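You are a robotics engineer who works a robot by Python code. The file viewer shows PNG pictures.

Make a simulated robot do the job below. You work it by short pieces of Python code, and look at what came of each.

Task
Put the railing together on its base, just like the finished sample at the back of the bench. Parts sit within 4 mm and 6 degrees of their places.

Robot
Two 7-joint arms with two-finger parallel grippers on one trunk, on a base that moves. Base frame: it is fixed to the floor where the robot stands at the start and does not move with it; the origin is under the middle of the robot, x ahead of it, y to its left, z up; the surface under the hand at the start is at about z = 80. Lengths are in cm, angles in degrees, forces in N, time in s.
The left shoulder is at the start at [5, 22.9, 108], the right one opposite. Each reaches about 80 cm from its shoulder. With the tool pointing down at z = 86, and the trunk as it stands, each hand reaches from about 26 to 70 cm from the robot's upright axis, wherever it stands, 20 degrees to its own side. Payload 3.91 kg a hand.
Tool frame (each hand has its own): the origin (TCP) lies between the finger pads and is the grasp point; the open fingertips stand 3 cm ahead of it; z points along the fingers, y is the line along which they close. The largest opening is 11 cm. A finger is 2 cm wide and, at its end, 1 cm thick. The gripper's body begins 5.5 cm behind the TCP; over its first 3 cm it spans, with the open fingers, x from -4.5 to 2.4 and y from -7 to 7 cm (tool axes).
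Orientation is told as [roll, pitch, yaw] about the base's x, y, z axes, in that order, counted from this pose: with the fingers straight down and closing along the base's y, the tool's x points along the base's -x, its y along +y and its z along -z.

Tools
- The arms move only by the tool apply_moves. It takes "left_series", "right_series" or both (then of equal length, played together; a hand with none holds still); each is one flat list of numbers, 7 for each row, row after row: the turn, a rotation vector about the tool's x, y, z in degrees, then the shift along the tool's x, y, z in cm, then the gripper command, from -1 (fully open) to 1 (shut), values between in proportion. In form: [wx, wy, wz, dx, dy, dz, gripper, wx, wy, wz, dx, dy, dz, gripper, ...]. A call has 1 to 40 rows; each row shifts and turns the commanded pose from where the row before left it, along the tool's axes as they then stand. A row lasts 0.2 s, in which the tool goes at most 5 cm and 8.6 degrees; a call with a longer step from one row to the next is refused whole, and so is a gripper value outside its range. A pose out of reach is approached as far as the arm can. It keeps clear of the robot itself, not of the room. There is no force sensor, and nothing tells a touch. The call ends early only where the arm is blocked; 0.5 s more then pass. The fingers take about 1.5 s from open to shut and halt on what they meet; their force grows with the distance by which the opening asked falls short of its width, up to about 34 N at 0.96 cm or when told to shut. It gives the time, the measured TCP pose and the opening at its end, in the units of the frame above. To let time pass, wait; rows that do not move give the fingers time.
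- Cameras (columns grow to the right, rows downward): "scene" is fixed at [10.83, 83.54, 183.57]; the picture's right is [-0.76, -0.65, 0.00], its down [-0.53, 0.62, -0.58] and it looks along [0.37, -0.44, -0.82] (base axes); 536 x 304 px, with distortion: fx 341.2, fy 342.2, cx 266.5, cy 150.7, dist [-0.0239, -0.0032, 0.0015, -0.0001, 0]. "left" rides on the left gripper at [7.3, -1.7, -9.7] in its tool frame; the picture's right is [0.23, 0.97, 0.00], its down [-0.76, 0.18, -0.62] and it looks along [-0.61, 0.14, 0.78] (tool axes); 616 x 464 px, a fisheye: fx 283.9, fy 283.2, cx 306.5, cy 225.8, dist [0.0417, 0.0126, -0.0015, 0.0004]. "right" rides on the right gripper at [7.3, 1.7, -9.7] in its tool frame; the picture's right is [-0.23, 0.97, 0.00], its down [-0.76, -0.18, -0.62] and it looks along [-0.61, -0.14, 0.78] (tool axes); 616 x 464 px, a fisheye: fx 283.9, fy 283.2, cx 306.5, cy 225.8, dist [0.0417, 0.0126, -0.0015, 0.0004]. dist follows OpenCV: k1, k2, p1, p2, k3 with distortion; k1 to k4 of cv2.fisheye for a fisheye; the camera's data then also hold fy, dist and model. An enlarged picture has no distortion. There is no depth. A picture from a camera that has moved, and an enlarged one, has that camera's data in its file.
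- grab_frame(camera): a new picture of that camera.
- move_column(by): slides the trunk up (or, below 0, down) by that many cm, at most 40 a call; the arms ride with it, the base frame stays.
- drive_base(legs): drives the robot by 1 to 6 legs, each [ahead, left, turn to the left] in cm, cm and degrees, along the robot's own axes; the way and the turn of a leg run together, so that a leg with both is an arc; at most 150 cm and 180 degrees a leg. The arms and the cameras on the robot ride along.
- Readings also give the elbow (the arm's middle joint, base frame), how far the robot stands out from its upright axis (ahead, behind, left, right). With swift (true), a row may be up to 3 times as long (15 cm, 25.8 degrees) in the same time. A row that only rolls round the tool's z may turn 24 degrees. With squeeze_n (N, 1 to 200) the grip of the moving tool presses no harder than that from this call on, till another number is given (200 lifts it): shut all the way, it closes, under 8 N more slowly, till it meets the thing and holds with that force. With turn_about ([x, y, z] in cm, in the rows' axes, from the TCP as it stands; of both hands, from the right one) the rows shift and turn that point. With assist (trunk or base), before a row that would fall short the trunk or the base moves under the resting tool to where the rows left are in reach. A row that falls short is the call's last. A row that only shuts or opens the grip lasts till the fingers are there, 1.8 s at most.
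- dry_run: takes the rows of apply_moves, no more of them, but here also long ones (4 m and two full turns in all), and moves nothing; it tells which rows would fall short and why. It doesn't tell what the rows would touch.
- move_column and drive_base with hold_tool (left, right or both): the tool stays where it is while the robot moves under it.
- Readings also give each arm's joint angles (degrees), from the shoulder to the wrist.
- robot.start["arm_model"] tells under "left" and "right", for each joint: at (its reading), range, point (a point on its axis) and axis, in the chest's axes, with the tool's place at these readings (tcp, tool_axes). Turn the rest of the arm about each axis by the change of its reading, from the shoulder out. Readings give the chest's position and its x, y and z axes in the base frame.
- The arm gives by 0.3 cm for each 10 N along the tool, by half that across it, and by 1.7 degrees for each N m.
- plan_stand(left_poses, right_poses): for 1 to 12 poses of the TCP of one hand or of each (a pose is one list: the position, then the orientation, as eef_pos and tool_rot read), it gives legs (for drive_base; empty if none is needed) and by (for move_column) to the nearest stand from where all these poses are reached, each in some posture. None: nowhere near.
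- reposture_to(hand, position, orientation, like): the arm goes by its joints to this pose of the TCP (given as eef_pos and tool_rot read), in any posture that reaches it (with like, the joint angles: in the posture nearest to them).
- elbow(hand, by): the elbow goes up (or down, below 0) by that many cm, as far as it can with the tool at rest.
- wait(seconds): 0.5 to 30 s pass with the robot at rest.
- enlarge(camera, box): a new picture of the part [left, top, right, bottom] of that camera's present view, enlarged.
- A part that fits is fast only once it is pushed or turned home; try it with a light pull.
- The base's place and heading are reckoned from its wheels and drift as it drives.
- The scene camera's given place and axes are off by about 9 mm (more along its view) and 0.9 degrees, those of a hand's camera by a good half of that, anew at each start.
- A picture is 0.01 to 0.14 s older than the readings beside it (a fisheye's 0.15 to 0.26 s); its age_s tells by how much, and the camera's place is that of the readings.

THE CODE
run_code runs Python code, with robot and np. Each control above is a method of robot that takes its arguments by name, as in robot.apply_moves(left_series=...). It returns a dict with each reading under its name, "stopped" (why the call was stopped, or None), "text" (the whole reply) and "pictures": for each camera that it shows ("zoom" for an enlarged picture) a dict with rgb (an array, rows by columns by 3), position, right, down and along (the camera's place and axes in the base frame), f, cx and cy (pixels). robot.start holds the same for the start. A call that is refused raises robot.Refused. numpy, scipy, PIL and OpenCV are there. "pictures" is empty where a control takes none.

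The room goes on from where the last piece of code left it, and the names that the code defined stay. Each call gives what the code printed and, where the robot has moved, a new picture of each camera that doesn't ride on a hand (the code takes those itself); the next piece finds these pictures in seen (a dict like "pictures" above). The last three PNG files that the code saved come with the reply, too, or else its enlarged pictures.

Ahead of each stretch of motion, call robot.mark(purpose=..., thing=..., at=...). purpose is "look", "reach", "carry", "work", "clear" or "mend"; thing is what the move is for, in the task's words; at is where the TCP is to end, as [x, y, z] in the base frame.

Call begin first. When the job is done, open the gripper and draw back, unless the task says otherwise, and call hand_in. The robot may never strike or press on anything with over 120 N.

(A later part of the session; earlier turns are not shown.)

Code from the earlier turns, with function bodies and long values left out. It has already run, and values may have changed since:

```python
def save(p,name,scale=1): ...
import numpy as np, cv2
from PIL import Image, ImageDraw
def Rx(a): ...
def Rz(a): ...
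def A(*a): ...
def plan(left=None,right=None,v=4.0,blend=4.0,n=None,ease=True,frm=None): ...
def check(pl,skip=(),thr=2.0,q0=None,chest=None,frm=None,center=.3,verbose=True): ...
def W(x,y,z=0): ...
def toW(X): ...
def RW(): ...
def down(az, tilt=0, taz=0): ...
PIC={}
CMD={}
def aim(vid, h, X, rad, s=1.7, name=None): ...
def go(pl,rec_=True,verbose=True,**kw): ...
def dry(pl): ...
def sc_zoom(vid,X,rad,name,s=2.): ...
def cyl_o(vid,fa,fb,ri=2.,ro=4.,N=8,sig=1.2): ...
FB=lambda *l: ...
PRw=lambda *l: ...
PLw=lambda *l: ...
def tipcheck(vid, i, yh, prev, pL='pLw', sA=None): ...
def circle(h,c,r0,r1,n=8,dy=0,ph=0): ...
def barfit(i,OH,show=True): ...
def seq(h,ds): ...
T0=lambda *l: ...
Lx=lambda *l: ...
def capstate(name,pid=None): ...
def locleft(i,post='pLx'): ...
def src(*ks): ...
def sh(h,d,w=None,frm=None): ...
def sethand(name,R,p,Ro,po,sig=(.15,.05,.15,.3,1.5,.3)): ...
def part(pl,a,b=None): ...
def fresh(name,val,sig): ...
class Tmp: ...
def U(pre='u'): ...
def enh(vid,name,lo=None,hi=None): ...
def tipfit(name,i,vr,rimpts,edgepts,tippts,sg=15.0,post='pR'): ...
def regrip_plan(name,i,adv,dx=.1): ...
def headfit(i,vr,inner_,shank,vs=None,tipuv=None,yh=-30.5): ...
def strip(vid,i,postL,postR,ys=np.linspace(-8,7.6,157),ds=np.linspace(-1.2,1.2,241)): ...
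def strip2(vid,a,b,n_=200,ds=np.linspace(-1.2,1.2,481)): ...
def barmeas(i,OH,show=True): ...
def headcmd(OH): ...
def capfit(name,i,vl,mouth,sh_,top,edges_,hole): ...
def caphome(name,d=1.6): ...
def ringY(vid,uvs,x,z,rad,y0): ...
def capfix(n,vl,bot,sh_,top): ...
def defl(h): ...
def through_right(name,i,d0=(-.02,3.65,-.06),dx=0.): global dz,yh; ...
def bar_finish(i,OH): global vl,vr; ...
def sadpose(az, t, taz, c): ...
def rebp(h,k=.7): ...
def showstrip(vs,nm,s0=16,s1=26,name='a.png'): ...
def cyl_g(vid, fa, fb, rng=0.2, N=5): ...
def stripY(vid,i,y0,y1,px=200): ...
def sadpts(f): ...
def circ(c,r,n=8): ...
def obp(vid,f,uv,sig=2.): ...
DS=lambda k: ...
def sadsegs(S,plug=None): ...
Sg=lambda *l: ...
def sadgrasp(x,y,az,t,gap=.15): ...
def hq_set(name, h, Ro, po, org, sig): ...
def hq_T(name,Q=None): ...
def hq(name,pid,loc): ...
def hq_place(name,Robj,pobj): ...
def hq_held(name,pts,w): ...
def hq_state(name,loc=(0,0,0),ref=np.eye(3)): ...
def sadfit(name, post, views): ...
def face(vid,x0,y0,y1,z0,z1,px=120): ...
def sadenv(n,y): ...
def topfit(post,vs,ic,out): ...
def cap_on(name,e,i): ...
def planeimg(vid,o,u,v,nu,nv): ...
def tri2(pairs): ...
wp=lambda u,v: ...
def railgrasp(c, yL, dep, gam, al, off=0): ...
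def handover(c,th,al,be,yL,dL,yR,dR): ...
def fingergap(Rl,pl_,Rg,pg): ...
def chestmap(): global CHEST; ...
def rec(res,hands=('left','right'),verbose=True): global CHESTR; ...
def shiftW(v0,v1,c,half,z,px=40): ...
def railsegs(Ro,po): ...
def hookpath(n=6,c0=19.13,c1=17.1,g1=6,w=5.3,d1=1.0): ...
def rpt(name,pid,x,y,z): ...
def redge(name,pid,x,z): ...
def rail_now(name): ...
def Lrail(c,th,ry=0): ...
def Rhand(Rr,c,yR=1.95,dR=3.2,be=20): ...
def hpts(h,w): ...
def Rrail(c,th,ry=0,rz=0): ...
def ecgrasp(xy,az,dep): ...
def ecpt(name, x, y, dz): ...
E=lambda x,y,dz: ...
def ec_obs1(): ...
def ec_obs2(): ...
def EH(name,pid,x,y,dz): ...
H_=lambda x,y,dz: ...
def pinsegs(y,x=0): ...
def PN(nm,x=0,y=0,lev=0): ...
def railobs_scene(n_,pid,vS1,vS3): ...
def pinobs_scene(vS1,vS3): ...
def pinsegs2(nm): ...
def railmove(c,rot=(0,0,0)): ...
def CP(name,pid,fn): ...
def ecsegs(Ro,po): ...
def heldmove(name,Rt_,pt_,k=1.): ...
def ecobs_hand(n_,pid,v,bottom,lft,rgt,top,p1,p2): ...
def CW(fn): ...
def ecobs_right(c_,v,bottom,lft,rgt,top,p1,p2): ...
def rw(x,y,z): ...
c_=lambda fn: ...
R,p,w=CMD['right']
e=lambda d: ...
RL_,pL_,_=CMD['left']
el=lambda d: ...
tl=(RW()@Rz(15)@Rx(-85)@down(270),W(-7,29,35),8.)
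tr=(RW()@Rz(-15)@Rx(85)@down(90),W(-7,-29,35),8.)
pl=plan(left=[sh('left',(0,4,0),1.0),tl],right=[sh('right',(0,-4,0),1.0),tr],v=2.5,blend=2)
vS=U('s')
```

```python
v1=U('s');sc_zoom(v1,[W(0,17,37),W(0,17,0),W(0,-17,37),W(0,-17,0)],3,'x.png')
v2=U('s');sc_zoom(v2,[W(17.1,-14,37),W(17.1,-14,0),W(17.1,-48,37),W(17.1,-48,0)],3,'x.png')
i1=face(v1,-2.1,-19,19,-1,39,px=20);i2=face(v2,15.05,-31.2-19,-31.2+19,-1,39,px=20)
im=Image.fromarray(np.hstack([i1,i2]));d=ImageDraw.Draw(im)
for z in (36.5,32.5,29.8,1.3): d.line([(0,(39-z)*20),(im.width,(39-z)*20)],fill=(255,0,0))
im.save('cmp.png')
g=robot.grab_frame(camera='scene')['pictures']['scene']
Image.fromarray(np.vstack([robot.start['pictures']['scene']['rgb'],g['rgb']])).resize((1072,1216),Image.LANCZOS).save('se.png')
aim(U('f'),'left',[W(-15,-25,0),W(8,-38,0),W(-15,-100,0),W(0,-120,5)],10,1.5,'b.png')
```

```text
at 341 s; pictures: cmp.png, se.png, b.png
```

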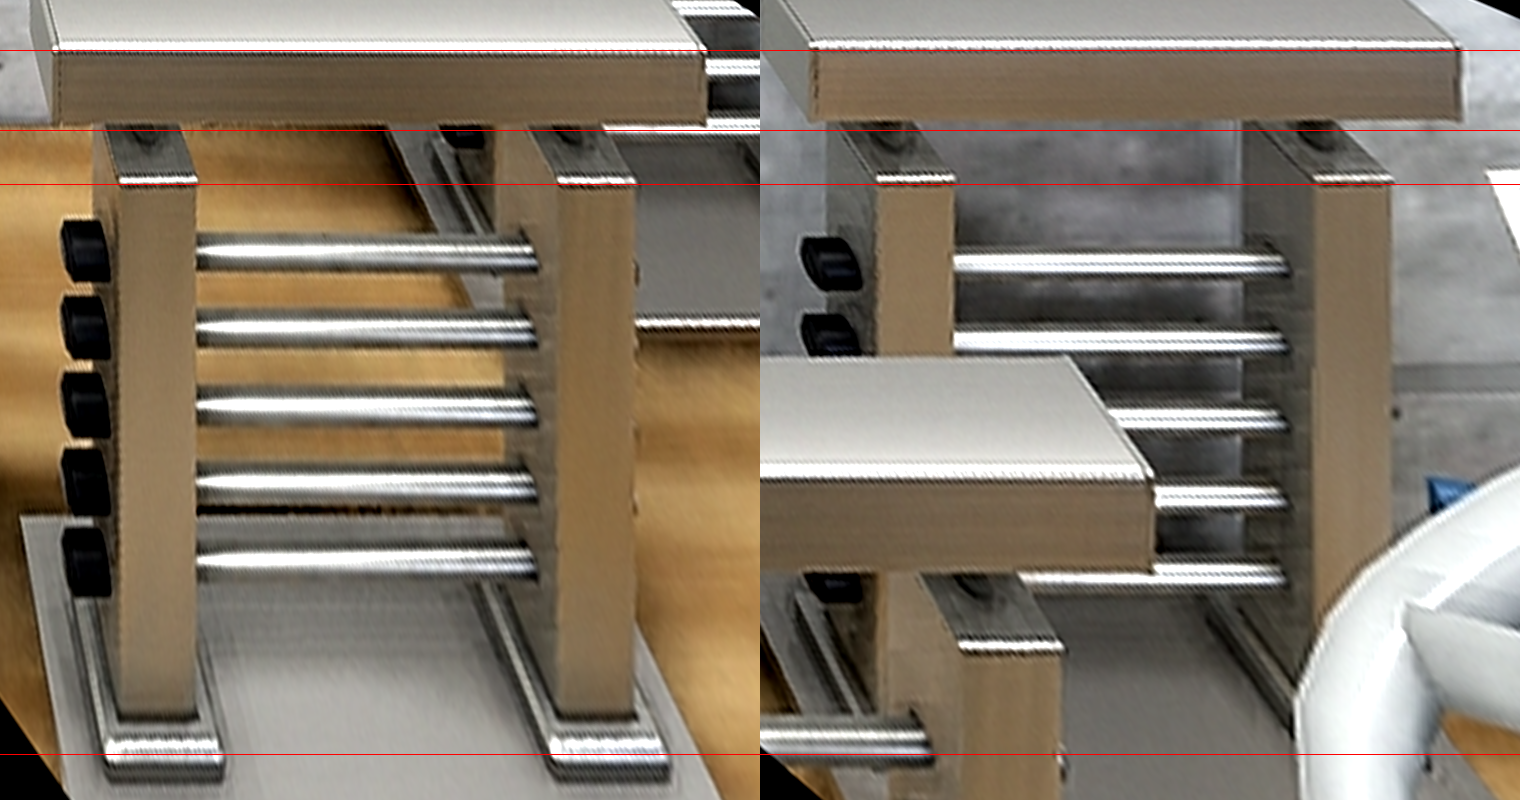

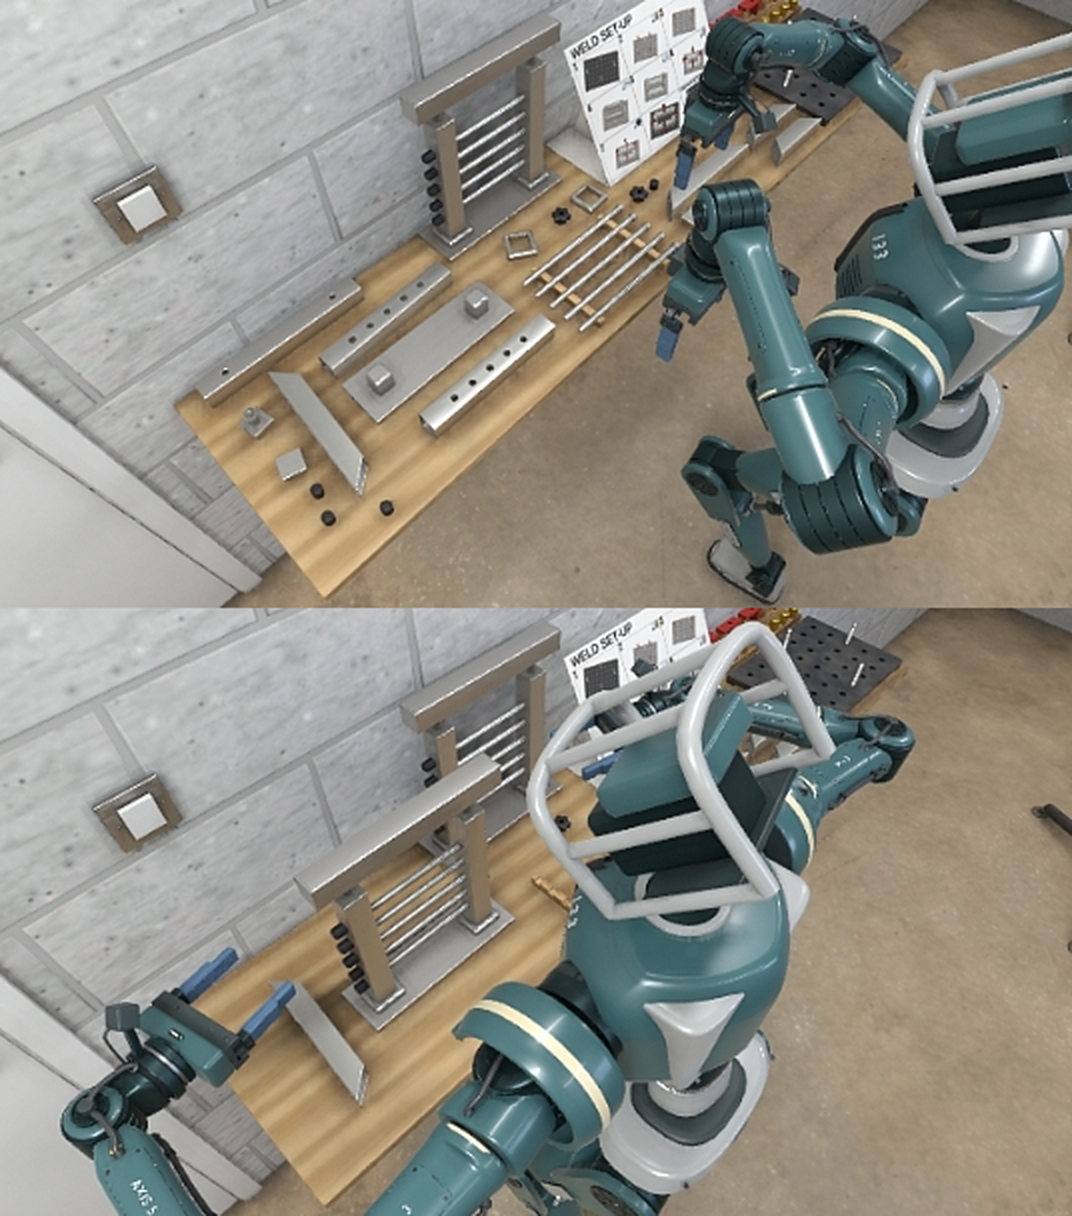

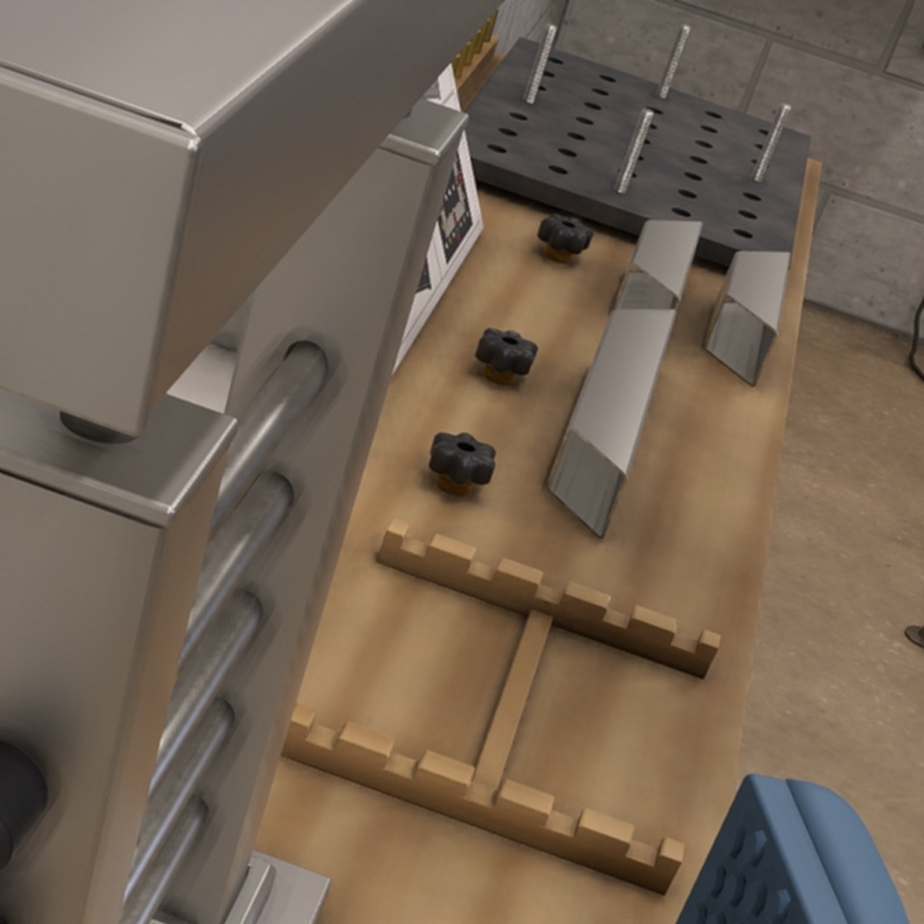

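Request:
hand_in()

```text
Handed in.
```

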